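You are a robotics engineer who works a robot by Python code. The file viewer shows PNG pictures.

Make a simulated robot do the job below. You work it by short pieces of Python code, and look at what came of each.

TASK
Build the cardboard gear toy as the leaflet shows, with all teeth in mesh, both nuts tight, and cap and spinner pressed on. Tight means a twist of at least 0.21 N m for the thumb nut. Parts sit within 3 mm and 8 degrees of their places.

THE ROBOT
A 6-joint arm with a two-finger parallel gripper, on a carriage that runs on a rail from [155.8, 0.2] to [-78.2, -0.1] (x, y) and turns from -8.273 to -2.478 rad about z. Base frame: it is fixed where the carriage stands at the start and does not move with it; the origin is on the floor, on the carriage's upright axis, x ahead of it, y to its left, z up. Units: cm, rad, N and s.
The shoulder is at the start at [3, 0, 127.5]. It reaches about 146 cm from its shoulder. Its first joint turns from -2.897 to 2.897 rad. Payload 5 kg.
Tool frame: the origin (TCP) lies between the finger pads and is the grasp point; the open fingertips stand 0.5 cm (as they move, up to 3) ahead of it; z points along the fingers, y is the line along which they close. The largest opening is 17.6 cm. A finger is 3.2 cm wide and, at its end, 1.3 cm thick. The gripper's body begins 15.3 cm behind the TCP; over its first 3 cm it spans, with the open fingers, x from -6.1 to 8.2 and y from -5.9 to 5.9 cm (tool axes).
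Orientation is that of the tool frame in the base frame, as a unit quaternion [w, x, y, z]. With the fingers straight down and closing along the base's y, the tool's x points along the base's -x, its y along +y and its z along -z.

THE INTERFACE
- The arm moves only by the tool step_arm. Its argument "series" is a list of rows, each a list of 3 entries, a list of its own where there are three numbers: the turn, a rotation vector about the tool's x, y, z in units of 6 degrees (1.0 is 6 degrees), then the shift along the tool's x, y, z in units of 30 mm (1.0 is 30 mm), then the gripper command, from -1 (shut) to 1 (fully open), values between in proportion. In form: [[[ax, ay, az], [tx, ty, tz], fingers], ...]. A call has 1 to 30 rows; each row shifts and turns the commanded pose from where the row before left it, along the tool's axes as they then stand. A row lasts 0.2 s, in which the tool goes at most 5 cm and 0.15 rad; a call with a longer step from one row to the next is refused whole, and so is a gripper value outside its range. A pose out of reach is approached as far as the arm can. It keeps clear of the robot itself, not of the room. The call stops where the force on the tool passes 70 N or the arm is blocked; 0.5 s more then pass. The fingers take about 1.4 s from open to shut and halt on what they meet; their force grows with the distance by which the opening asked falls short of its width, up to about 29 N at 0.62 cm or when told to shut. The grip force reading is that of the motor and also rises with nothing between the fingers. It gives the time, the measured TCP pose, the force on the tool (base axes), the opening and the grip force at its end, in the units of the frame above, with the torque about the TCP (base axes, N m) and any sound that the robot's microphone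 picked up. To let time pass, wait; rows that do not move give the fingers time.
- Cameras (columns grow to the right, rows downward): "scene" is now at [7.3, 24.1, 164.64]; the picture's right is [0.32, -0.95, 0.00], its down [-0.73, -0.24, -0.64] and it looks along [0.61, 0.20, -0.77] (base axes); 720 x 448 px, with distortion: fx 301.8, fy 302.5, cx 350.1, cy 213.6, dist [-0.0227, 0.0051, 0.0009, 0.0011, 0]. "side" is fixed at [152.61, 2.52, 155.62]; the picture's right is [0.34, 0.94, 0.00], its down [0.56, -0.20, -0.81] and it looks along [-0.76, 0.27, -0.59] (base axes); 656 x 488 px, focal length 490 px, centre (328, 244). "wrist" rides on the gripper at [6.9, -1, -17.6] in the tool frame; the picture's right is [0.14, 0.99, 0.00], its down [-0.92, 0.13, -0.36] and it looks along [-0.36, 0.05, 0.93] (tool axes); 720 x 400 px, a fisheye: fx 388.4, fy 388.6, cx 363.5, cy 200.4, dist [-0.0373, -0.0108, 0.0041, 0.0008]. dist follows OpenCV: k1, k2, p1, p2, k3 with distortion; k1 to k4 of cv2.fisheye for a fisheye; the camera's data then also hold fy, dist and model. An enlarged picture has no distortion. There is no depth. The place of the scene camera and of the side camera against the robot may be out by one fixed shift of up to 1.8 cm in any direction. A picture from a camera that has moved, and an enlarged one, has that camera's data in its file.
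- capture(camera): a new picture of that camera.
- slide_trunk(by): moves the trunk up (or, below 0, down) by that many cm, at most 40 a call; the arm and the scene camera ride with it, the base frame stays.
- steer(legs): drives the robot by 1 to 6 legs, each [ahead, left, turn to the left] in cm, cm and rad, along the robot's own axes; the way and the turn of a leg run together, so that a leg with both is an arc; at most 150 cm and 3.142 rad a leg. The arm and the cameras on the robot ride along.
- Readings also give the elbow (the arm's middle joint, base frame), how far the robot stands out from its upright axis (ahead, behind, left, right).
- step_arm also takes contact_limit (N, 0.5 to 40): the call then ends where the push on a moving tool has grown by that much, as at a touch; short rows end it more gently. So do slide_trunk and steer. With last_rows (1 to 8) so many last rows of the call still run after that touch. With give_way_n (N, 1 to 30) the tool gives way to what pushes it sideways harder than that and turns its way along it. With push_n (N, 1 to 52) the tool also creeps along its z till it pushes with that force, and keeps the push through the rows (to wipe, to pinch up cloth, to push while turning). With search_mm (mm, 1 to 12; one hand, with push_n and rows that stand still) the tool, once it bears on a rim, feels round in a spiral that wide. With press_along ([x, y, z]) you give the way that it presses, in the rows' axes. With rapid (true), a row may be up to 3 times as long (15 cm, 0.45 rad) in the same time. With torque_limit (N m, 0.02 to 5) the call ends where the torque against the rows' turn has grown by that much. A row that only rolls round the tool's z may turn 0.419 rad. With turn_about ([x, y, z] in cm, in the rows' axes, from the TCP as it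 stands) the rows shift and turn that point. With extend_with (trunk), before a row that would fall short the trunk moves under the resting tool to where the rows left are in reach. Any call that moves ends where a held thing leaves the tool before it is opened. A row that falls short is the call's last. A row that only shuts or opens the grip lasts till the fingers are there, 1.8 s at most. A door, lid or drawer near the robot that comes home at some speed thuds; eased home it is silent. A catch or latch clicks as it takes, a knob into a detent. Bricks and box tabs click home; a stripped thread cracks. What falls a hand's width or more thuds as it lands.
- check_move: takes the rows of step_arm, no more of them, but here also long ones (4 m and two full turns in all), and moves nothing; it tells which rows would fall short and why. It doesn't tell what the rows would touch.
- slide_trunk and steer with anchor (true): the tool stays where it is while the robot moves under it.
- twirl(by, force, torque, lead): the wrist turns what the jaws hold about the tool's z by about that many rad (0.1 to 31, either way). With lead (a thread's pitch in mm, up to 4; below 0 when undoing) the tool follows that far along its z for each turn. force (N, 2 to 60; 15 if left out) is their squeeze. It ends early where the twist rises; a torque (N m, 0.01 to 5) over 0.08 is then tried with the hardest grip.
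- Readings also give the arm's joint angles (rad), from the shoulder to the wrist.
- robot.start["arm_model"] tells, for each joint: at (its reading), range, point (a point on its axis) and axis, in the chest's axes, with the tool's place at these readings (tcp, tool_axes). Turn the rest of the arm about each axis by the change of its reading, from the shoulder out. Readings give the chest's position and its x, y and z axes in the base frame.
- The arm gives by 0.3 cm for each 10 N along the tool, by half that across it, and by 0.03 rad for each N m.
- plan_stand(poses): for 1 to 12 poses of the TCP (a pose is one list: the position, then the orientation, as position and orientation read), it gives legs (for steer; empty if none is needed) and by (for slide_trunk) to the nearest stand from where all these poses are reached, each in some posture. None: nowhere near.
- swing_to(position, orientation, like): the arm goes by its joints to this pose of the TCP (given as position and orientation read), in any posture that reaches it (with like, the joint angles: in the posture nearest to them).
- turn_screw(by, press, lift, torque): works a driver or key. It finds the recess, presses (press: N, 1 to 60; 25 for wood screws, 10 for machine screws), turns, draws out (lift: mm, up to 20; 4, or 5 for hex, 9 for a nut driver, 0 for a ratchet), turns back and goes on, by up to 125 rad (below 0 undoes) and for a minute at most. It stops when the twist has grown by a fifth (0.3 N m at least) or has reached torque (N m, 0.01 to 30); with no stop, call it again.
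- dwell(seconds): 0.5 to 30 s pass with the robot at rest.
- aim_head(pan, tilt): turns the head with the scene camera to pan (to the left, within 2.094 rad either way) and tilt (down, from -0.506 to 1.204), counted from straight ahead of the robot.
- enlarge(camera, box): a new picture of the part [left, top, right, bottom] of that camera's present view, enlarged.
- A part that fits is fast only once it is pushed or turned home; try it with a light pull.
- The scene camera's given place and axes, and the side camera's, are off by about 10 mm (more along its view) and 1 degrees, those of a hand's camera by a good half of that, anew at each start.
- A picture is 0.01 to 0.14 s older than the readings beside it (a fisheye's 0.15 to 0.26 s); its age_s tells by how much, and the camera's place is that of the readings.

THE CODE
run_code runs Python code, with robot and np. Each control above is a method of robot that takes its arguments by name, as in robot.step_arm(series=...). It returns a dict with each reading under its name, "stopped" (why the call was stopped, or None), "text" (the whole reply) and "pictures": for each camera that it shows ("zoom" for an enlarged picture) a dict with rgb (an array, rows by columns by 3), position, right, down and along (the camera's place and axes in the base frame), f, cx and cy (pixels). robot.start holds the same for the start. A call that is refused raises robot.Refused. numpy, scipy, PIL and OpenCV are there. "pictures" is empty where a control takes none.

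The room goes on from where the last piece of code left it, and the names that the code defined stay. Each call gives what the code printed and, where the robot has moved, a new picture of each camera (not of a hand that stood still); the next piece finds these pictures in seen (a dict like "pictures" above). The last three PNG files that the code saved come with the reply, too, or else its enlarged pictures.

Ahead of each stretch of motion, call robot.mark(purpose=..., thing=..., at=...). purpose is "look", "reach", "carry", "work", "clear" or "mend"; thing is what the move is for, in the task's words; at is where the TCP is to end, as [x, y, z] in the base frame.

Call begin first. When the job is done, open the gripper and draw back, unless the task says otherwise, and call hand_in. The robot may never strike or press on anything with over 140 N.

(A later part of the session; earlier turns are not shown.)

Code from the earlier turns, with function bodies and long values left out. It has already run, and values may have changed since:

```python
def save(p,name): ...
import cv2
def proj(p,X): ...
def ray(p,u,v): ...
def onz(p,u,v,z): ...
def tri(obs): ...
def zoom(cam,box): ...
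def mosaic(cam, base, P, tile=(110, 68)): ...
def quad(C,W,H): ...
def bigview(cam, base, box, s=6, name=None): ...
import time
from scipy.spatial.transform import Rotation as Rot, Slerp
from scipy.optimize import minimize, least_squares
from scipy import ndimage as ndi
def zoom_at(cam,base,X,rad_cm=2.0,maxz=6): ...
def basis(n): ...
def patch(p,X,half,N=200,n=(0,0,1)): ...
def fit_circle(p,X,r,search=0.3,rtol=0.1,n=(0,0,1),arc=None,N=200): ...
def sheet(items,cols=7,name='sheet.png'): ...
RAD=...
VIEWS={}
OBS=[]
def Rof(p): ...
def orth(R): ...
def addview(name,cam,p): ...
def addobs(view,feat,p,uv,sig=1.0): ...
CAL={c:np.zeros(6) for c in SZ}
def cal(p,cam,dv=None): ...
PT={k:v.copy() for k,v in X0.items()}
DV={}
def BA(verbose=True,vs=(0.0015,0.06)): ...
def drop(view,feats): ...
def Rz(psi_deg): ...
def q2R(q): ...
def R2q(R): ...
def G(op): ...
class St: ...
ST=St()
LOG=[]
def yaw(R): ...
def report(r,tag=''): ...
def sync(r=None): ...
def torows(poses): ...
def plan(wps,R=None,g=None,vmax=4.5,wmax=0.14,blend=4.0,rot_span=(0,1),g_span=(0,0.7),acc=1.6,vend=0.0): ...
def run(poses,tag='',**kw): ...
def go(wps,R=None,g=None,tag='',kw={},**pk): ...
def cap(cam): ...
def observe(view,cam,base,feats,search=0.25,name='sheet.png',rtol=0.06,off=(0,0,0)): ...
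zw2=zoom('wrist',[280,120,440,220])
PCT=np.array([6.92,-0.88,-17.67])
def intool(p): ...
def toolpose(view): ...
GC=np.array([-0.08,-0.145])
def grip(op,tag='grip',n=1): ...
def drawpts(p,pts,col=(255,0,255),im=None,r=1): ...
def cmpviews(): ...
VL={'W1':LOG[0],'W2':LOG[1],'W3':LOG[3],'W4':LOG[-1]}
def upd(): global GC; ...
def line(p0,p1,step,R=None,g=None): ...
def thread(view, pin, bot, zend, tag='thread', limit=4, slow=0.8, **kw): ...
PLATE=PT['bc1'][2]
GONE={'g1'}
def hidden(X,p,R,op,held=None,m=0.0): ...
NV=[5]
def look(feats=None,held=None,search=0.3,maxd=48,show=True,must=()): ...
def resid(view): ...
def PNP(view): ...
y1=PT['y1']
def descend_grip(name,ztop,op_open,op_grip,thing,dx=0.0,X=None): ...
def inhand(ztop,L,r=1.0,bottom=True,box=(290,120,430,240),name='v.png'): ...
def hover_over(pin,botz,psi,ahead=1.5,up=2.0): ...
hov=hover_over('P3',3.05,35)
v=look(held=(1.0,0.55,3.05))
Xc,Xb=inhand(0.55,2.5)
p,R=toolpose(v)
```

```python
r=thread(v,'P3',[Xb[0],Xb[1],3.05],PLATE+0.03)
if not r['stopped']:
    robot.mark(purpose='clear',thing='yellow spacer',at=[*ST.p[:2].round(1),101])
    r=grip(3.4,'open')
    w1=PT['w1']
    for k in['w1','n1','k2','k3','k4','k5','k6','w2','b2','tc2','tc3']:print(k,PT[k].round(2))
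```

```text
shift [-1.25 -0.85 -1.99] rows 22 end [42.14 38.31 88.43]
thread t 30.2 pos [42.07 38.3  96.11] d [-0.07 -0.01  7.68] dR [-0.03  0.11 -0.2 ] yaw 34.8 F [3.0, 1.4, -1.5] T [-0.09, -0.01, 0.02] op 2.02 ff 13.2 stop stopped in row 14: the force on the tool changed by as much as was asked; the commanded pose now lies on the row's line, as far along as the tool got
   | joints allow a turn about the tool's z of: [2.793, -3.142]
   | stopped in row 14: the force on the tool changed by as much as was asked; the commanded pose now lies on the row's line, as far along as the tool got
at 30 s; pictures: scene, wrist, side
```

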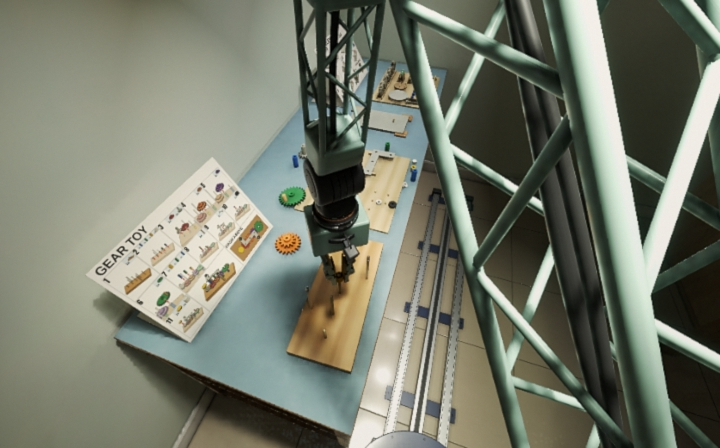

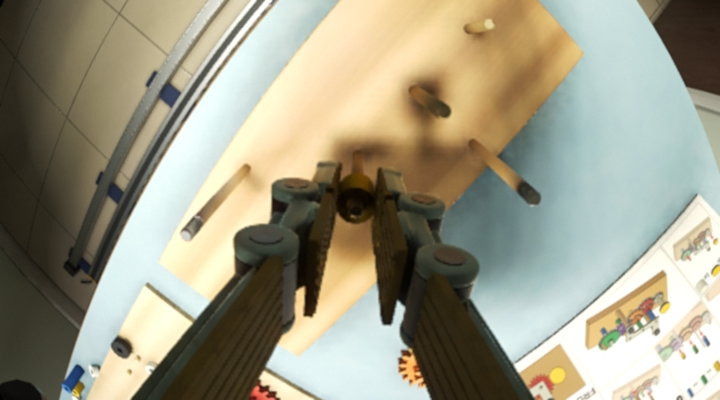

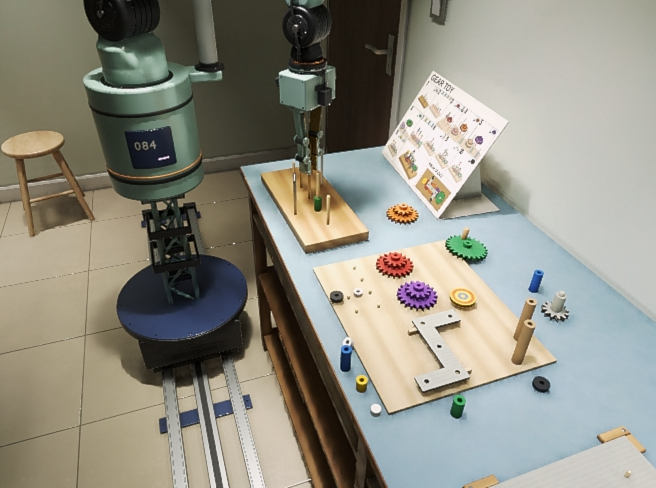

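```python
import re
def run(poses,tag='',**kw):
    r=None
    m=int(np.ceil(len(poses)/30));n=int(np.ceil(len(poses)/m))
    for i in range(0,len(poses),n):
        ch=poses[i:i+n];p0,R0=ST.p.copy(),ST.R.copy();bias=np.array(ST.r['position'])-p0
        r=robot.step_arm(series=torows(ch),**kw)
        ST.p,ST.R,ST.g=ch[-1][0].copy(),ch[-1][1].copy(),ch[-1][2]
        if r['stopped']:
            mm=re.search(r'row (\d+)',r['stopped']);P=np.array(r['position']);Q=q2R(r['orientation'])
            if mm and "row's line" in r['stopped']:
                k=int(mm.group(1));pts=[(p0,R0)]+[(c[0],c[1]) for c in ch[:k]];best=None
                for (a,Ra),(b,Rb) in zip(pts[:-1],pts[1:]):
                    for s in np.linspace(0,1,41):
                        X=a+(b-a)*s;Rr=Ra@Rot.from_rotvec(s*Rot.from_matrix(Ra.T@Rb).as_rotvec()).as_matrix()
                        e=np.linalg.norm(X-P)+10*Rot.from_matrix(Rr.T@Q).magnitude()
                        if best is None or e<best[0]:best=(e,X,Rr)
                ST.p,ST.R=best[1].copy(),best[2].copy();ST.g=ch[k-1][2]
            else: sync(r)
        elif any(k in kw for k in('push_n','give_way_n')):
            report(r,tag);sync(r);continue
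        report(r,tag)
        if r['stopped']:break
    return r
ST.p=np.array([ST.goal[0],ST.goal[1],96.13]);ST.R=Rz(35)
e=ST.goal+[0.05,0.025,0]
a=np.array([e[0],e[1],ST.p[2]-0.5])
r=run(line(ST.p,a,0.5)+line(a,e+[0,0,0.5],1.0)+line(e+[0,0,0.5],e,0.25),'slide',contact_limit=8)
if not r['stopped']:
    robot.mark(purpose='clear',thing='yellow spacer',at=[*ST.p[:2].round(1),101])
    r=grip(3.4,'open')
for k in['w1','n1','k2','k3','k4','k5','k6','w2','b2','tc2','tc3']:print(k,PT[k].round(2))
save(zoom_at('side',cal(cap('side'),'side'),PT['w2'],2.0),'a.png');save(zoom_at('scene',cal(cap('scene'),'scene'),PT['w2'],2.0),'b.png')
```

```text
slide t 34.2 pos [42.05 38.3  88.6 ] d [-0.14 -0.04  0.17] dR [ 0.   0.  -0.2] yaw 34.8 F [-0.9, -0.1, -0.2] T [-0.04, -0.01, 0.0] op 2.02 ff 13.5 stop None
   | joints allow a turn about the tool's z of: [5.585, -5.934]
open t 35.1 pos [42.04 38.29 88.6 ] d [-0.15 -0.05  0.17] dR [ 0.   0.  -0.2] yaw 34.8 F [0.3, 0.0, -0.1] T [0.0, -0.02, -0.02] op 3.4 ff 0.2 stop None
   | mean force: [0.0, -0.17, 0.09]
   | joints allow a turn about the tool's z of: [5.585, -5.934]
w1 [81.09 37.14 84.25]
n1 [81.19 32.13 84.64]
k2 [77.06 39.75 83.99]
k3 [81.6  39.74 83.99]
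k4 [86.07 39.77 83.99]
k5 [81.58 34.74 83.99]
k6 [86.12 34.72 83.99]
w2 [93.52 29.77 83.66]
b2 [98.28 27.55 87.56]
tc2 [69.19 30.71 83.11]
tc3 [110.13  30.85  83.11]
at 35 s; pictures: scene, wrist, side, a.png, b.png
```

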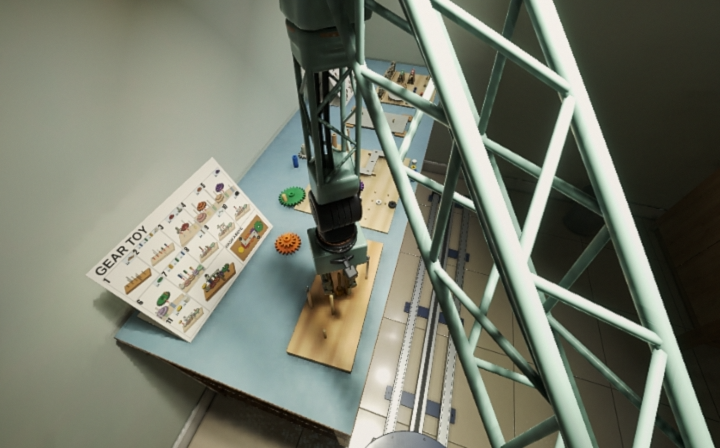

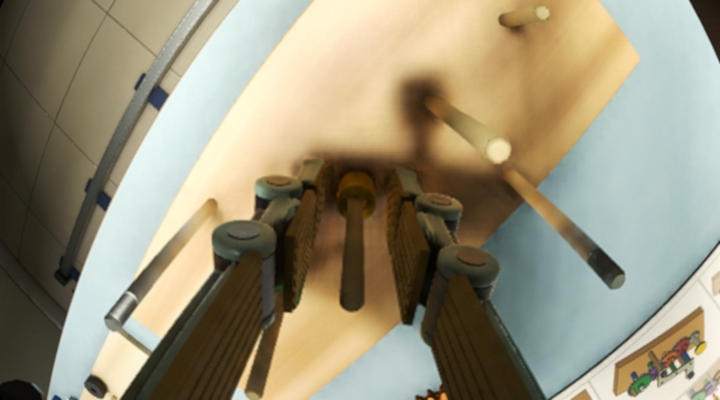

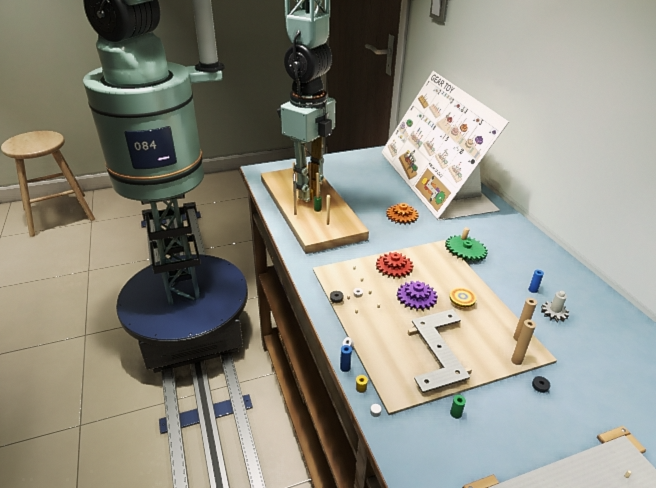

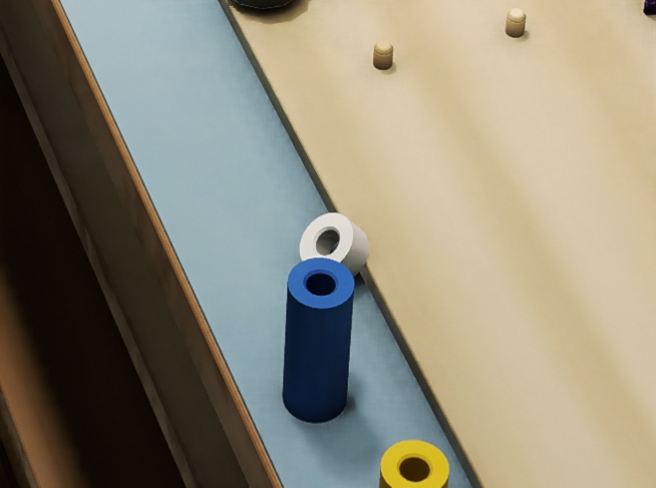

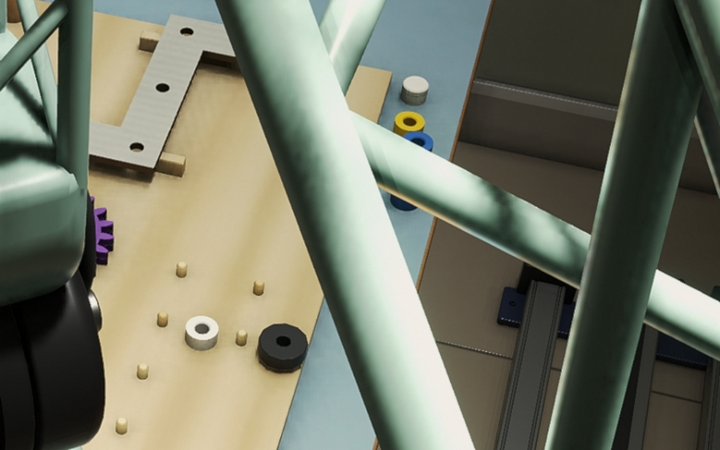

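```python
def above(X,psi,h):
    R=Rz(psi);return np.array(X)+[0,0,h]-R@np.array([GC[0],GC[1],0])
hv=above(PT['w1'],90,5.5)
robot.mark(purpose='reach',thing='white spacer',at=[*hv[:2].round(1),85.6])
r=go([[ST.p[0],ST.p[1],104],[hv[0]-3,hv[1],101],hv],Rz(90),G(3.8),tag='to w1',blend=4,rot_span=(0.25,0.9),g_span=(0.3,0.8))
v=look(must=['w1'])
p,R=toolpose(v);print(R.T@(PT['w1']-p))
```

```text
to w1 t 38.7 pos [80.9  36.77 89.86] d [-0.19 -0.05  0.11] dR [0.16 0.32 0.32] yaw 90.3 F [0.7, 0.0, -0.4] T [0.04, -0.05, -0.02] op 3.69 ff 0.1 stop None
   | joints allow a turn about the tool's z of: [4.014, -1.745]
W8 n 0 vs cmd [-0.25  0.04  0.02] [0.01 0.37 0.16] vs read [-0.06  0.08 -0.09] res mm {} GC [-0.33 -0.  ]
[-0.29064223 -0.28925762  5.52036327]
at 39 s; pictures: scene, wrist, side, sheet.png
```

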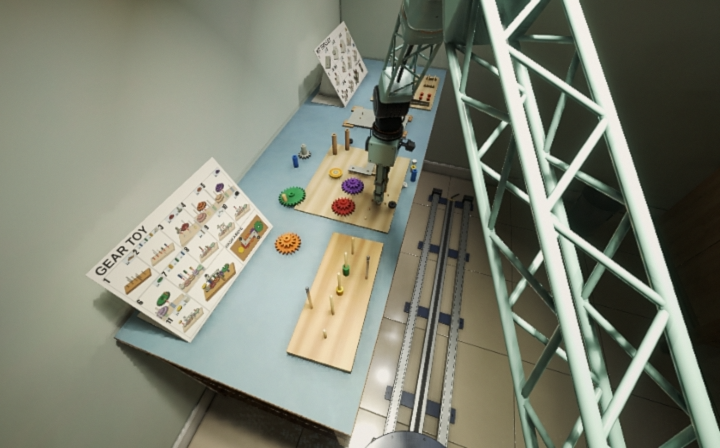

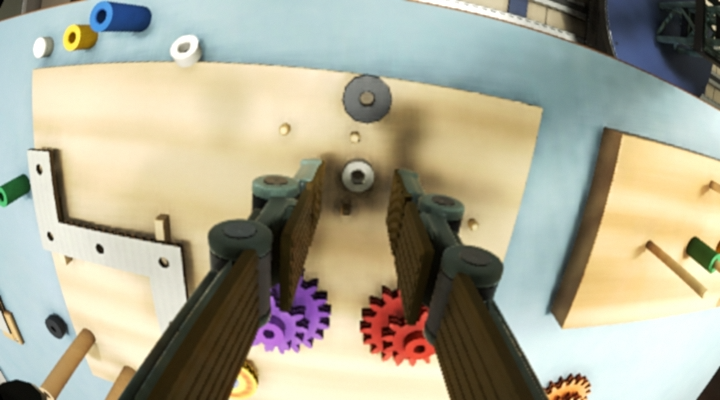

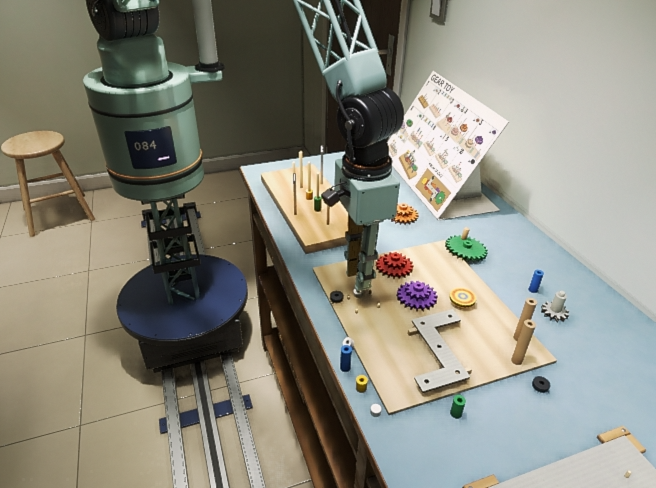

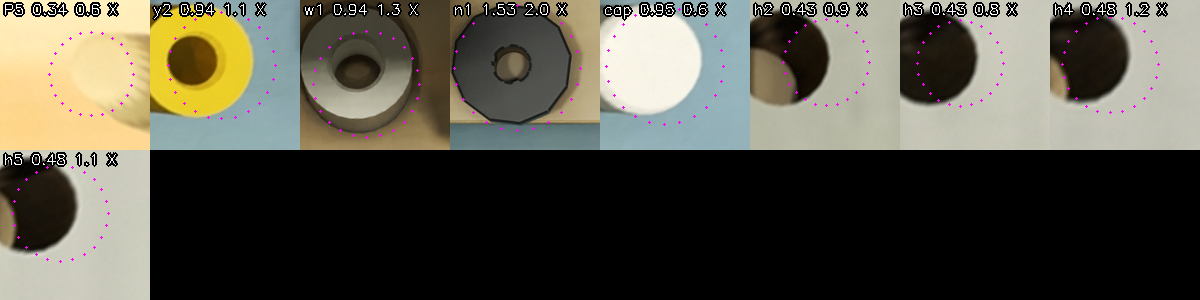

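```python
def scoremap(p,X,r,S=0.9,st=0.04):
    half=r+S+0.15;k=50.0;N=int(2*half*k);im=patch(p,X,half,N);k=N/2/half
    g=cv2.GaussianBlur(np.sqrt(im.astype(np.float32)+8),(0,0),2.0)
    gx=cv2.Sobel(g,cv2.CV_32F,1,0);gy=cv2.Sobel(g,cv2.CV_32F,0,1)
    th=np.linspace(0,2*np.pi,48,endpoint=False);c,s=np.cos(th),np.sin(th);c0=(N-1)/2
    gs=np.arange(-S,S+1e-6,st);Gd=np.array(np.meshgrid(gs,gs)).reshape(2,-1).T
    u=(c0+k*(Gd[:,:1]+r*c)).astype(np.float32);v=(c0-k*(Gd[:,1:]+r*s)).astype(np.float32)
    a=cv2.remap(gx,u,v,cv2.INTER_LINEAR);b=cv2.remap(gy,u,v,cv2.INTER_LINEAR)
    m=np.sqrt(np.linalg.norm(a*c[None,:,None]-b*s[None,:,None],axis=2)).mean(1).reshape(len(gs),len(gs))
    return gs,m
def look(feats=None,held=None,search=0.25,maxd=48,show=True,must=(),redo=False,S=0.9):
    if redo: view=ST.view;drop(view,list(PT))
    else: view=f'W{NV[0]}';NV[0]+=1
    W=cap('wrist');ST.W=W;addview(view,'wrist',W);VL[view]=LOG[-1];DV[view]=np.zeros(6)
    p,R=toolpose(view);c=cal(W,'wrist');op=ST.r['opening']
    fs=[]
    for k in (feats or RAD):
        if k in GONE: continue
        u,v=proj(c,PT[k]);d=np.linalg.norm(PT[k]-c['position']);mg=RAD[k]/d*390+6
        if k in must or (mg<u<720-mg and mg<v<400-mg and d<maxd and (PT[k]-c['position'])@c['along']>0 and not hidden(PT[k],p,R,op,held,RAD[k]*0.7)): fs.append(k)
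    Z={}
    for k in fs:
        z=zoom_at('wrist',c,PT[k],RAD[k]+S+0.1)
        if z is not None: Z[k]=z
    ST.Z=Z;tot=0
    for k,z in Z.items():
        gs,m=scoremap(cal(z,'wrist'),PT[k],RAD[k],S);m=np.maximum(m-np.median(m),0)**2;tot=tot+ndi.gaussian_filter(m,1.5)*(0.3 if k[0]=='P' else 1)
    if Z:
        i,j=np.unravel_index(np.argmax(tot),tot.shape);DV[view][3:5]=-gs[j],-gs[i]
    items=[]
    for it,srch in enumerate((search,0.12)):
        items=[];drop(view,list(PT))
        for k,z in Z.items():
            zc=cal(z,'wrist',DV[view]);Xc,rr,s,vis=fit_circle(zc,PT[k],RAD[k],srch,0.06,N=150)
            ok=s>1.5 and np.abs(Xc-PT[k]).max()<srch*1.02 and (abs(rr/RAD[k]-1)<0.045 or RAD[k]<0.5)
            if ok: addobs(view,k,z,proj(zc,Xc),3.0 if k[0]=='P' else 1.0)
            items.append((f'{k} {rr:.2f} {s:.1f}'+('' if ok else ' X'),vis))
        if it==0: PNP(view)
    BA(vs=(0.002,0.12),verbose=False);upd()
    if show and items: sheet(items,8)
    p,R=toolpose(view);l=LOG[-1]
    print(view,'n',sum(o[0]==view for o in OBS),'vs cmd',(p-l[4]).round(2),np.degrees(Rot.from_matrix(R@l[5].T).as_rotvec()).round(2),'vs read',(p-l[2]).round(2),'res mm',resid(view),'GC',GC.round(2))
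    ST.view=view
    return view
t0=time.time();v=look(must=['w1'],redo=True);print(time.time()-t0)
p,R=toolpose(v);print(R.T@(PT['w1']-p));cmpviews();print(CAL)
z=zoom_at('wrist',cal(ST.W,'wrist',DV[v]),PT['w2'],2.0);ZW2=[(v,z)];save(z,'a.png')
```

```text
W8 n 8 vs cmd [-0.19 -0.04  0.16] [-0.03  0.4   0.18] vs read [-0.    0.01  0.05] res mm {'y2': 0.1, 'w1': 0.0, 'n1': 0.1, 'cap': 0.1, 'h2': 0.1, 'h3': 0.0, 'h4': 0.1, 'h5': 0.1} GC [-0.06  0.06]
6.853698492050171
[-0.25497528  0.10411393  5.59142473]
W1 [ 65.11  23.96 111.96] vs cmd [ 0.11 -0.04 -0.04] [-0.45 -0.03 -0.22] vs read [-0.   -0.23 -0.13] [-0.13  0.1  -0.15]
W2 [63.86 63.25 92.58] vs cmd [-0.01 -0.09  0.08] [-0.17  0.16  0.08] vs read [-0.04  0.08 -0.04] [-0.17  0.16  0.05]
W3 [64.08 63.05 86.49] vs cmd [ 0.06 -0.14  0.05] [0.06 0.13 0.05] vs read [ 0.01  0.02 -0.  ] [0.1  0.02 0.02]
W4 [ 49.82  39.69 102.31] vs cmd [-0.01 -0.05 -0.23] [ 0.23 -0.08  0.12] vs read [-0.1   0.02 -0.11] [ 0.12 -0.12  0.09]
W5 [48.6  38.7  89.93] vs cmd [-0.02  0.04  0.19] [0.07 0.13 0.06] vs read [-0.01 -0.13  0.09] [0.02 0.24 0.04]
W6 [66.45 36.36 91.1 ] vs cmd [-0.01 -0.06  0.1 ] [0.13 0.18 0.01] vs read [-0.04 -0.09 -0.  ] [ 0.13  0.18 -0.29]
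W7 [ 43.32  39.08 101.25] vs cmd [-0.07 -0.09 -0.02] [ 0.1   0.16 -0.21] vs read [ 0.04  0.04 -0.01] [ 0.14  0.05 -0.02]
W8 [80.9  36.78 89.91] vs cmd [-0.19 -0.04  0.16] [-0.03  0.4   0.18] vs read [-0.    0.01  0.05] [-0.2   0.07 -0.14]
{'scene': array([ 1.19023023e-02,  7.89392968e-04,  1.79230668e-03,  3.50473435e-01,
        5.33000660e-01, -1.15876234e+00]), 'side': array([ 0.00447994,  0.00651836, -0.01489144,  0.83660349,  0.85136859,
        0.45212171]), 'wrist': array([ 0.00167482, -0.00271157,  0.00981503,  0.37430544, -0.1964374 ,
       -0.12719298])}
at 39 s; pictures: sheet.png, a.png
```

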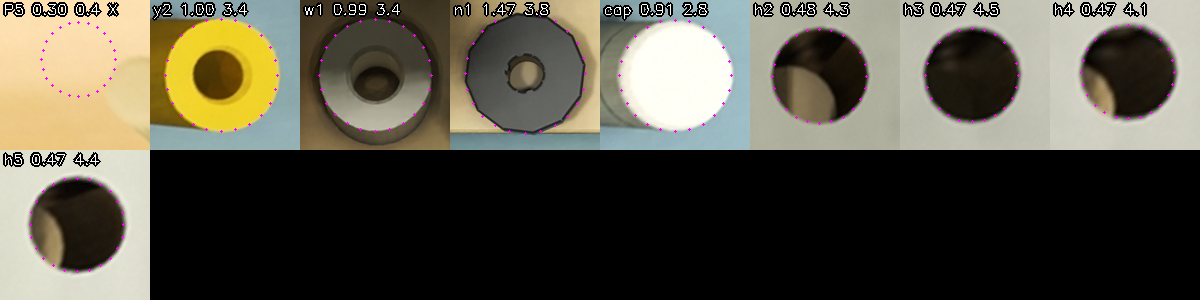

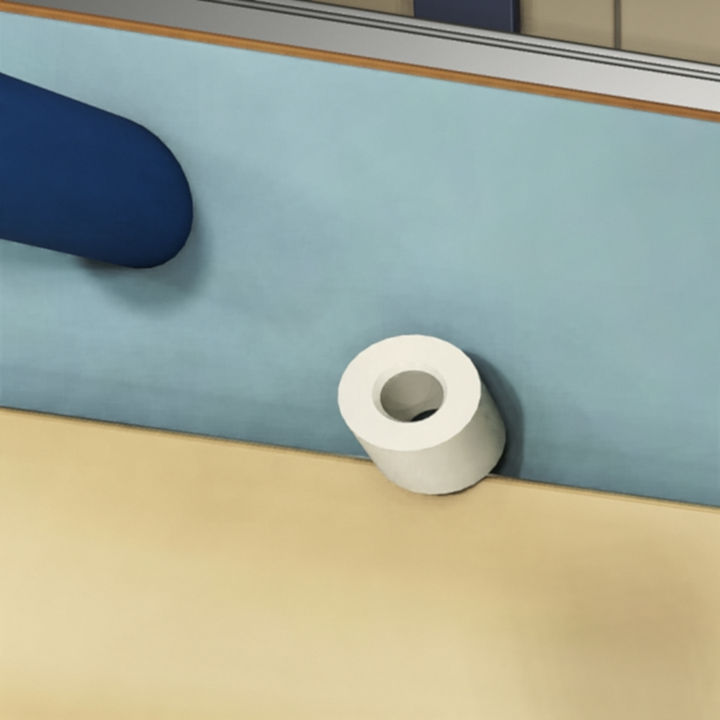

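```python
def descend_grip(name,ztop,op_open,op_grip,thing,dx=0.0,X=None,limit=None,close=True):
    p,R=toolpose(ST.view);t=R.T@((PT[name] if X is None else X)-p)
    d=R@np.array([t[0]-GC[0]-dx,t[1]-GC[1],t[2]-ztop]);tgt=ST.p+d;print('descend',d.round(2))
    robot.mark(purpose='reach',thing=thing,at=tgt.round(1).tolist())
    if limit:
        a=tgt-R[:,2]*min(2.5,0.5*np.linalg.norm(d));b=tgt-R[:,2]*1.0
        ps=line(ST.p,a,0.8,g=G(op_open))+line(a,b,0.5,g=G(op_open))+line(b,tgt,0.25,g=G(op_open))
        r=run(ps,'down',contact_limit=limit)
    else: r=go([tgt-R[:,2]*min(2.5,0.5*np.linalg.norm(d)),tgt],g=G(op_open),tag='down',vmax=2.0,acc=1.0,blend=1.5)
    if r['stopped'] or not close: return r
    r=grip(op_grip);GONE.add(name);return r
print(PT['w1'],PT['tc2'],PT['bc1'])
r=descend_grip('w1',1.35,3.4,1.5,'white spacer',limit=3)
Xc,Xb=inhand(1.35,1.1)
```

```text
[80.75570497 37.02653493 84.31792281] [68.88232307 30.61385968 83.18501772] [61.78905245 47.7334326  85.29589126]
descend [-0.08  0.19 -4.24]
down t 41.6 pos [80.91 37.05 85.81] d [-0.1   0.04 -0.  ] dR [0.08 0.08 0.32] yaw 90.3 F [-0.1, 0.0, 0.5] T [0.01, -0.03, -0.04] op 3.42 ff 0.1 stop stopped in row 10: the force on the tool changed by as much as was asked; the commanded pose now lies on the row's line, as far along as the tool got
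   | joints allow a turn about the tool's z of: [4.014, -1.745]
   | stopped in row 10: the force on the tool changed by as much as was asked; the commanded pose now lies on the row's line, as far along as the tool got
top [0.048 0.282 1.35 ] 0.994 2.9
bottom [-0.054  0.29   2.45 ] 1.9
at 42 s; pictures: scene, wrist, side, v.png
```

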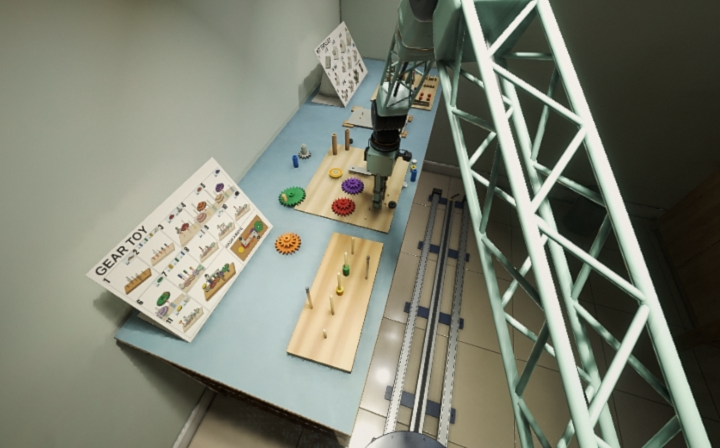

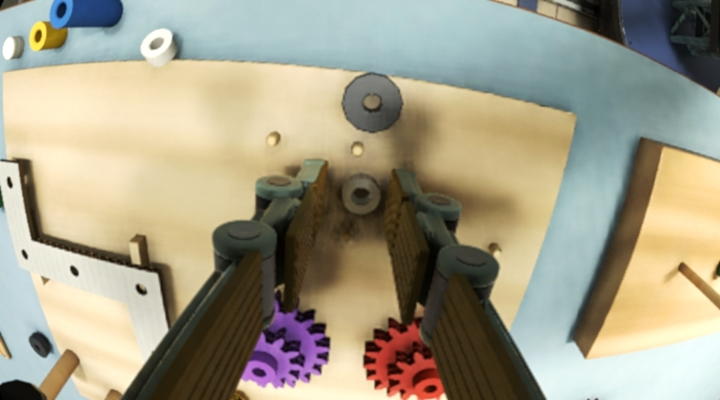

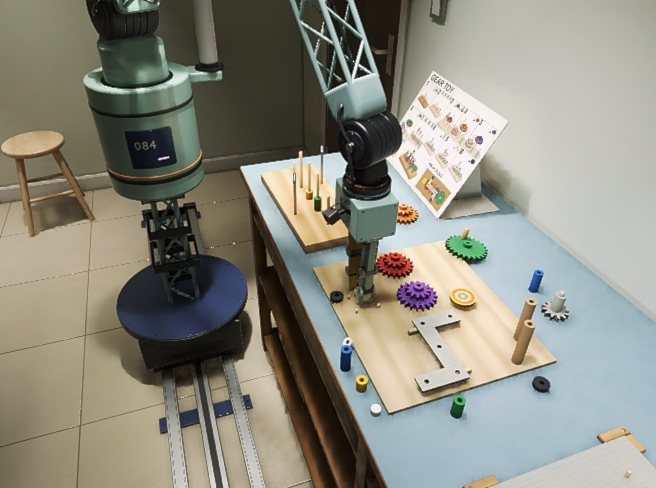

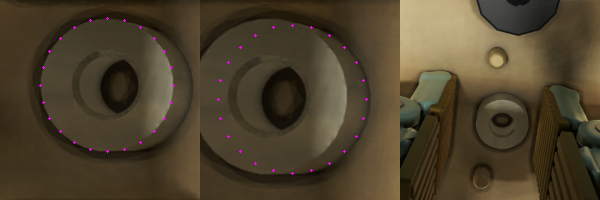

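```python
v=look(must=['w1'],show=False);p,R=toolpose(v);t=R.T@(PT['w1']-p);print(t,'tray',p[2]-PT['tc2'][2])
zt_=t[2]
r=grip(1.5);GONE.add('w1')
hov=hover_over('P2',zt_+1.1,60)
robot.mark(purpose='carry',thing='white spacer',at=[*PT['P2'][:2].round(1),88.1])
r=go([[ST.p[0],ST.p[1],104],[hov[0]+1,hov[1]+0.5,106],hov],Rz(60),tag='carry',blend=6,rot_span=(0.2,0.85))
v=look(held=(1.0,zt_,zt_+1.1));Xc,Xb=inhand(zt_,1.1)
p,R=toolpose(v);print(R.T@(PT['P2']-p))
```

```text
W9 n 7 vs cmd [ 0.04  0.06 -0.06] [0.08 0.07 0.18] vs read [ 0.14  0.02 -0.06] res mm {'y2': 0.1, 'w1': 0.0, 'n1': 0.0, 'n2': 0.1, 'h2': 0.0, 'h3': 0.0, 'h4': 0.1} GC [-0.06  0.08]
[0.01817173 0.30469094 1.41426799] tray 2.548831015627812
grip t 42.8 pos [80.9  37.04 85.8 ] d [-0.11  0.03 -0.01] dR [0.16 0.16 0.32] yaw 90.3 F [0.6, -0.1, 0.5] T [-0.01, 0.01, 0.0] op 2.02 ff 16.3 stop None
   | mean force: [0.17, -0.04, -0.08]
   | joints allow a turn about the tool's z of: [4.014, -1.745]
carry t 46.6 pos [ 36.5   39.3  100.87] d [-0.05  0.01  0.08] dR [0.26 0.02 0.  ] yaw 60.0 F [0.2, -0.2, -0.1] T [-0.01, -0.01, -0.01] op 2.02 ff 16.3 stop None
   | joints allow a turn about the tool's z of: [3.142, -2.793]
W10 n 3 vs cmd [ 0.04 -0.03  0.22] [ 0.15  0.09 -0.06] vs read [ 0.09 -0.04  0.14] res mm {'P1': 0.0, 'P2': 0.3, 'B2': 0.0} GC [-0.05  0.08]
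top [0.012 0.065 1.414] 0.993 2.3
bottom [-0.025  0.06   2.514] 2.1
[1.42776086 0.12196826 4.73558359]
at 47 s; pictures: scene, wrist, side, sheet.png, v.png
```

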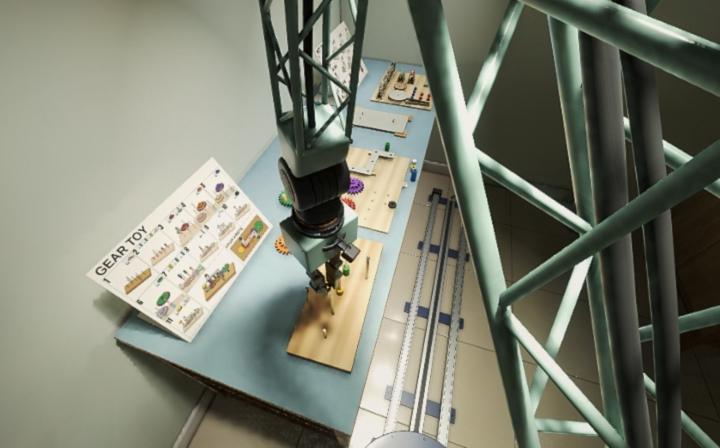

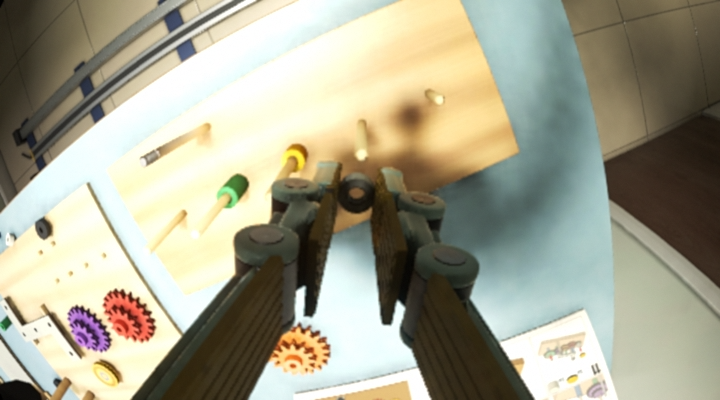

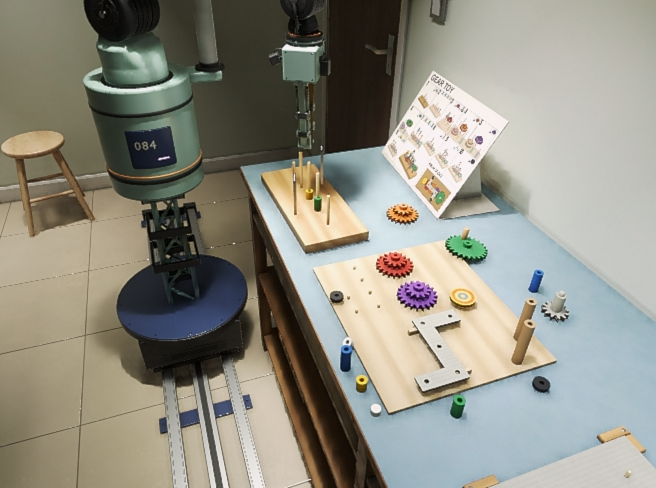

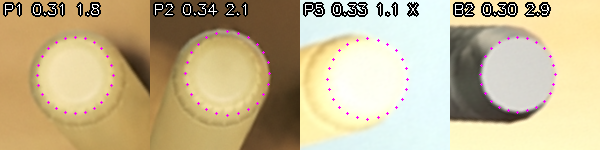

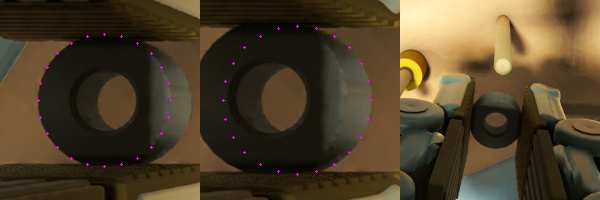

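```python
PLATE=PT['bc1'][2]
r=thread(v,'P2',[-0.01,0.063,zt_+1.1],PLATE+0.15,limit=8)
if not r['stopped']:
    robot.mark(purpose='clear',thing='white spacer',at=[*ST.p[:2].round(1),101])
    r=grip(3.4,'open')
    print(PT['b2'],PT['y2'],PT['w2'])
    hv=above(PT['b2'],30,6.0)
    robot.mark(purpose='reach',thing='blue spacer',at=[*hv[:2].round(1),87.9])
    ps=plan([[ST.p[0],ST.p[1],105],[hv[0]-4,hv[1]+1,103],hv],Rz(30),G(3.8),blend=4,rot_span=(0.2,0.9),g_span=(0.3,0.8))
    print(len(ps),robot.check_move(series=torows(ps))['text'])
```

```text
shift [-0.77 -1.21 -2.22] rows 22 end [35.77 38.08 87.75]
thread t 53.3 pos [35.8  37.99 87.87] d [ 0.03 -0.09  0.12] dR [ 0.31 -0.08  0.  ] yaw 60.0 F [2.3, 4.9, 2.3] T [0.1, -0.04, 0.02] op 2.02 ff 16.2 stop None
   | joints allow a turn about the tool's z of: [3.142, -2.793]
open t 54.3 pos [35.78 37.98 87.86] d [ 0.01 -0.1   0.11] dR [ 0.21 -0.14  0.1 ] yaw 60.1 F [-0.2, -0.4, 1.3] T [0.01, 0.02, 0.0] op 3.42 ff 0.1 stop None
   | mean force: [0.12, 0.27, 0.95]
   | joints allow a turn about the tool's z of: [3.142, -2.793]
[97.8652137  27.46431205 87.63981709] [103.04703681  28.49130589  84.83438789] [93.12530236 29.6803155  83.74606788]
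21 every row is in reach
at 54 s; pictures: scene, wrist, side
```

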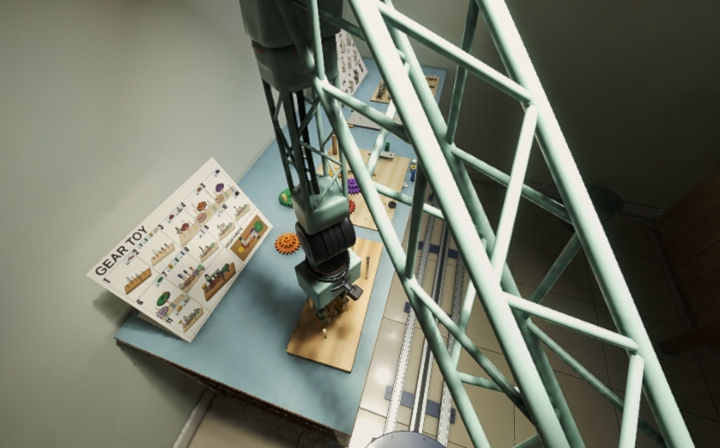

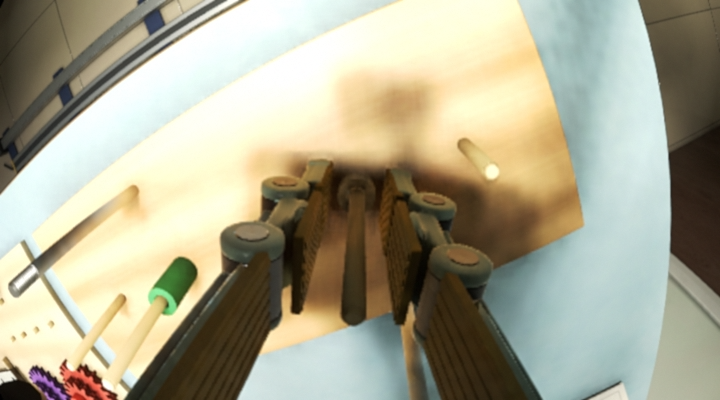

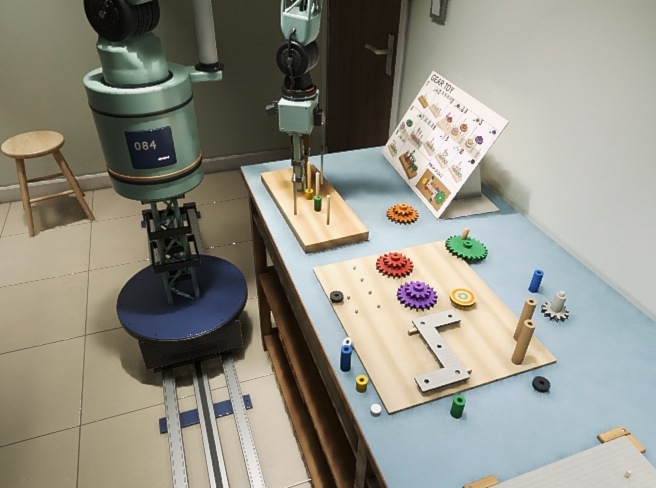

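```python
r=run(ps,'to b2')
v=look(must=['b2'])
p,R=toolpose(v);print(R.T@(PT['b2']-p))
z=zoom_at('wrist',cal(ST.W,'wrist',DV[v]),PT['w2'],2.0);ZW2.append((v,z));save(z,'a.png')
```

```text
to b2 t 59.0 pos [97.46 27.75 93.72] d [-0.4   0.38  0.08] dR [0.05 0.25 0.13] yaw 30.1 F [-0.5, -0.1, 0.0] T [0.01, -0.02, 0.03] op 3.74 ff 0.1 stop None
   | joints allow a turn about the tool's z of: [3.142, -2.618]
W11 n 9 vs cmd [-0.45  0.22  0.14] [ 0.03  0.48 -0.02] vs read [-0.05 -0.16  0.06] res mm {'g2': 0.2, 'b2': 0.1, 'red': 0.2, 'purple': 0.1, 'n1': 0.1, 'spin': 0.0, 'h1': 0.0, 'h2': 0.1, 'h5': 0.0} GC [-0.07  0.1 ]
[-0.33868886 -0.32118622  6.15208087]
at 59 s; pictures: scene, wrist, side, sheet.png, a.png
```

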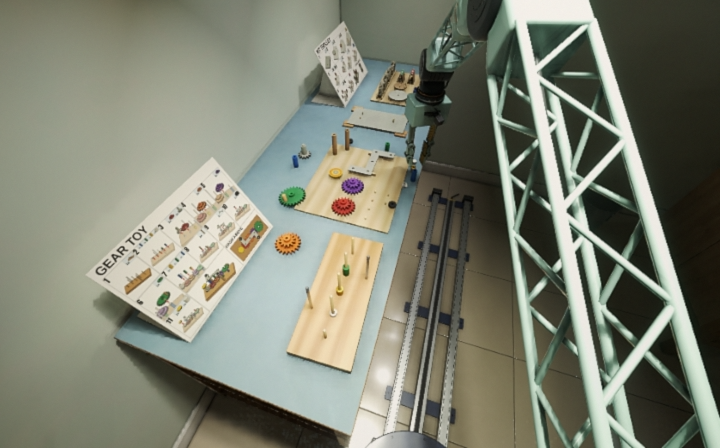

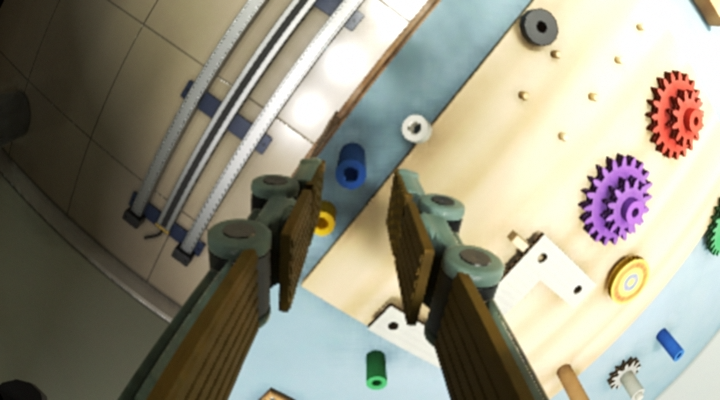

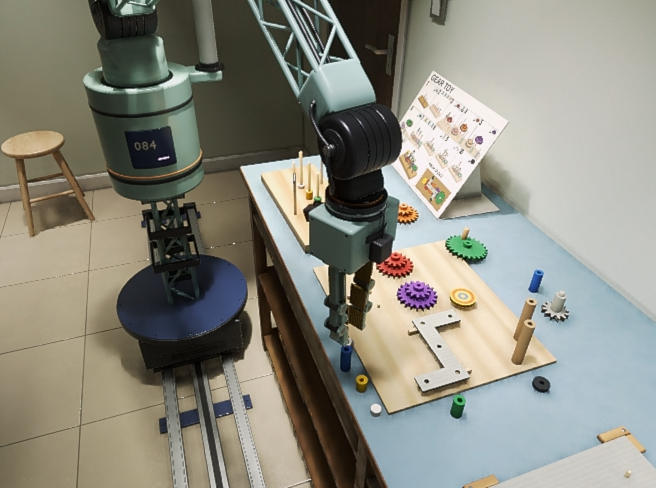

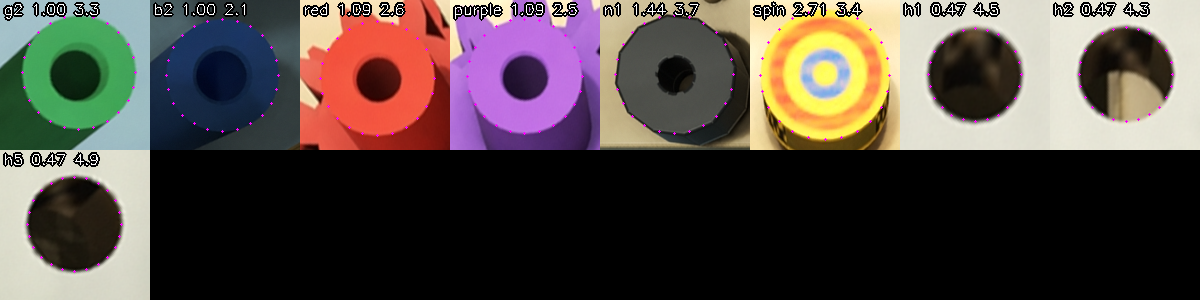

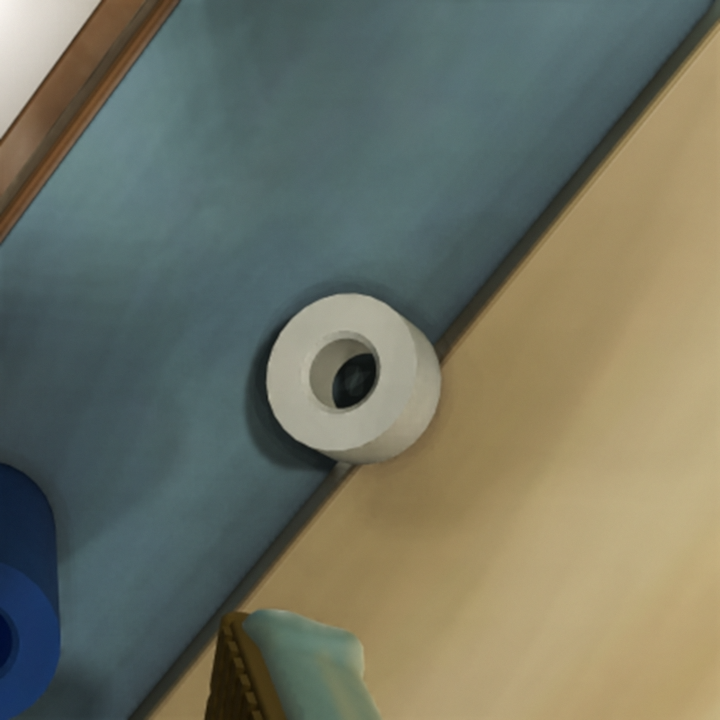

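```python
def edge_score(p,P,Nn):
    # P: 3D pts on a contour, Nn: outward 3D normals
    if '_g' not in p:
        g=cv2.GaussianBlur(np.sqrt(p['rgb'].astype(np.float32)+8),(0,0),1.5);p['_g']=(cv2.Sobel(g,cv2.CV_32F,1,0),cv2.Sobel(g,cv2.CV_32F,0,1))
    q=proj(p,P);T=np.gradient(q,axis=0);T/=np.linalg.norm(T,axis=1,keepdims=True)+1e-9
    a=np.stack([ndi.map_coordinates(p['_g'][0][...,c],[q[:,1],q[:,0]],order=1) for c in range(3)],1);b=np.stack([ndi.map_coordinates(p['_g'][1][...,c],[q[:,1],q[:,0]],order=1) for c in range(3)],1)
    return np.sqrt(np.linalg.norm(a*T[:,1:2]-b*T[:,0:1],axis=1)).mean()
def circ(X,n,r,N=80):
    a,b,n=basis(n);th=np.linspace(0,2*np.pi,N,endpoint=False)[:,None];d=np.cos(th)*a+np.sin(th)*b
    return X+r*d,d
def fit3d(pics,X,n,r):
    def f(x):
        P,d=circ(x[:3],[x[3],x[4],1],r);return -sum(edge_score(p,P,d) for p in pics)
    best=None;rng=np.random.default_rng(0);x0=np.r_[X,n[0]/n[2],n[1]/n[2]]
    for i in range(8):
        s=minimize(f,x0+(rng.normal(size=5)*[.05,.05,.05,.08,.08] if i else 0),method='Nelder-Mead',options=dict(initial_simplex=None,xatol=1e-3,fatol=1e-3) if False else dict(xatol=1e-3,fatol=1e-3,initial_simplex=(lambda y:np.vstack([y,y+np.eye(5)*0.06]))(x0+(rng.normal(size=5)*0.06 if i else 0))))
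        if best is None or s.fun<best.fun:best=s
    x=best.x;n=np.array([x[3],x[4],1]);return x[:3],n/np.linalg.norm(n),-best.fun/len(pics)
pics=[cal(z,'wrist',DV[v_]) for v_,z in ZW2]
X,e=tri([(pics[0],409,392),(pics[1],341,371)]);print(X,e)
w2X,w2n,s=fit3d(pics,X,[0,-0.6,0.8],1.0);print(w2X,w2n,s,np.degrees(np.arccos(w2n[2])))
save(np.hstack([drawpts(p,circ(w2X,w2n,1.0,30)[0])[250:520,230:530] for p in pics]),'a.png')
r=descend_grip('b2',0.3,3.6,1.6,'blue spacer')
hov=hover_over('P5',5.6,35)
robot.mark(purpose='carry',thing='blue spacer',at=[*PT['P5'][:2].round(1),90.9])
r=go([[ST.p[0],ST.p[1],101],[hov[0]+1,hov[1],106],hov],Rz(35),tag='carry',blend=6,rot_span=(0.2,0.85))
v=look(held=(1.0,0.3,5.6));Xc,Xb=inhand(0.3,5.3)
p,R=toolpose(v);print(R.T@(PT['P5']-p))
```

```text
[93.11719087 29.66566906 83.7916613 ] [0.01, 0.01]
[93.13237144 29.66361193 83.75587087] [-0.0051852  -0.58869309  0.80834   ] 3.098940282306257 36.065939141386885
descend [ 0.39 -0.23 -5.86]
down t 60.5 pos [98.14 27.23 87.72] d [-0.11  0.08 -0.06] dR [0.05 0.25 0.13] yaw 30.1 F [-0.3, -0.2, 0.1] T [-0.01, 0.02, 0.01] op 3.63 ff 0.2 stop None
   | joints allow a turn about the tool's z of: [3.142, -2.618]
grip t 61.3 pos [98.14 27.23 87.72] d [-0.11  0.08 -0.06] dR [0.05 0.25 0.13] yaw 30.1 F [-0.3, -0.6, -0.1] T [0.01, 0.01, 0.01] op 1.96 ff 13.5 stop None
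   | mean force: [-0.07, 0.13, 0.04]
   | joints allow a turn about the tool's z of: [3.142, -2.618]
carry t 65.0 pos [ 56.95  39.82 101.5 ] d [-0.04  0.05  0.26] dR [0.   0.   0.02] yaw 35.0 F [0.0, 0.1, 0.9] T [0.05, -0.01, 0.0] op 1.96 ff 13.3 stop None
   | joints allow a turn about the tool's z of: [2.967, -2.967]
W12 n 2 vs cmd [0.03 0.04 0.16] [0.16 0.11 0.07] vs read [ 0.07 -0.02 -0.11] res mm {'P4': 0.2, 'P5': 0.2} GC [-0.07  0.11]
top [-0.008  0.098  0.3  ] 1.01 3.5
bottom [-0.031  0.09   5.6  ] 3.8
[1.47946002 0.06195655 7.7584047 ]
at 65 s; pictures: scene, wrist, side, a.png, sheet.png, v.png
```

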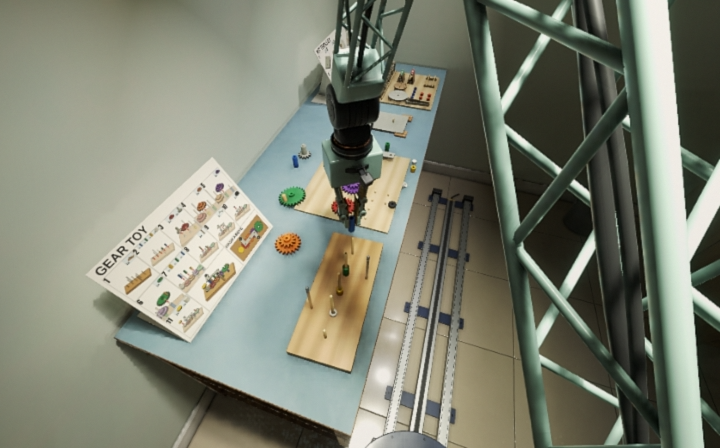

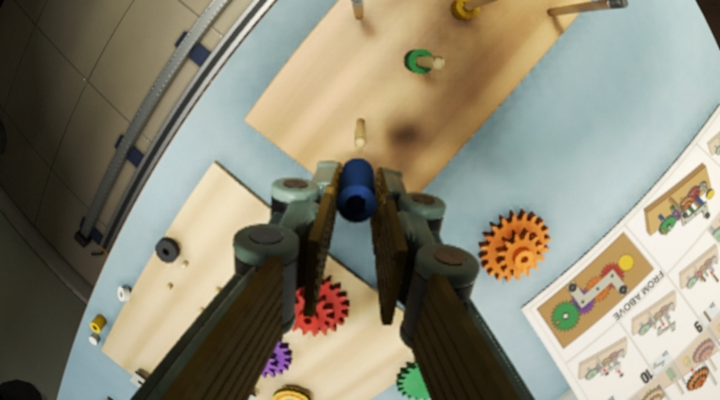

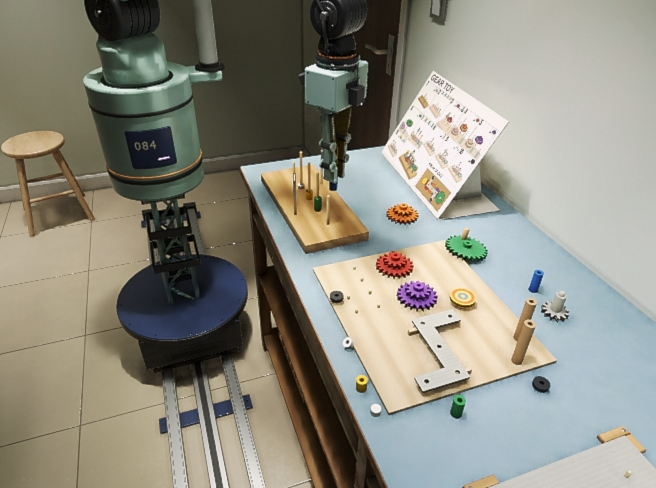

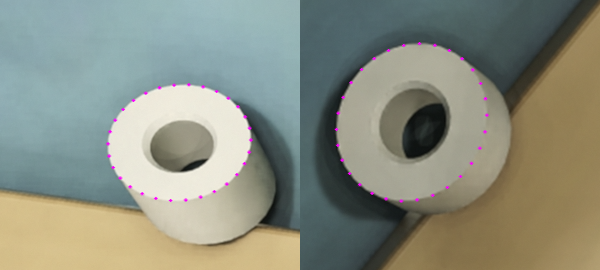

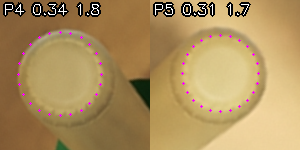

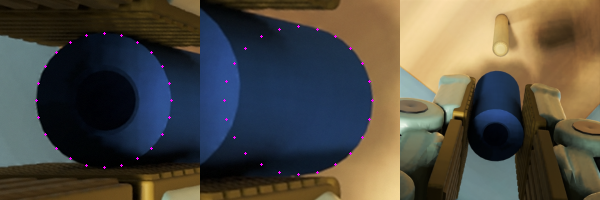

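```python
r=thread(v,'P5',[-0.025,0.093,5.6],PLATE+0.05,limit=8)
if not r['stopped']:
    robot.mark(purpose='clear',thing='blue spacer',at=[*ST.p[:2].round(1),98])
    r=grip(3.4,'open')
    zt=-w2n;yt=np.array([-1.,0,0]);yt-=zt*(yt@zt);yt/=np.linalg.norm(yt);Rw=np.stack([np.cross(yt,zt),yt,zt],1)
    hv=w2X-Rw@np.array([GC[0]+0.75,GC[1],6.0])
    robot.mark(purpose='reach',thing='white spacer',at=(w2X-Rw@np.array([0.7,0.1,1.6])).round(1).tolist())
    ps=plan([[ST.p[0],ST.p[1],103],hv-Rw[:,2]*8,hv],Rw,G(3.8),blend=4,rot_span=(0.2,0.9),g_span=(0.3,0.8))
    ck=robot.check_move(series=torows(ps))['text'];print(len(ps),ck)
    if 'every row' in ck:
        r=run(ps,'to w2')
        v=look()
        p,R=toolpose(v);print(R.T@(w2X-p),R.T@w2n)
        z=zoom_at('wrist',cal(ST.W,'wrist',DV[v]),w2X,2.0);zc=cal(z,'wrist',DV[v])
        Xc,rr,s,vis=fit_circle(zc,w2X,1.0,0.4,0.05,n=w2n);print(Xc-w2X,rr,s);save(np.hstack([vis,cv2.resize(z['rgb'],(200,200))]),'v.png')
```

```text
shift [-1.22 -0.88 -2.16] rows 19 end [55.77 38.88 90.79]
thread t 68.6 pos [55.71 38.78 96.71] d [-0.06 -0.1   0.  ] dR [-0.11 -0.03  0.02] yaw 35.0 F [3.4, 0.2, 0.9] T [-0.01, -0.04, 0.02] op 1.96 ff 12.6 stop stopped in row 13: the force on the tool changed by as much as was asked; the commanded pose now lies on the row's line, as far along as the tool got
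   | joints allow a turn about the tool's z of: [2.967, -2.967]
   | stopped in row 13: the force on the tool changed by as much as was asked; the commanded pose now lies on the row's line, as far along as the tool got
at 69 s; pictures: scene, wrist, side
```

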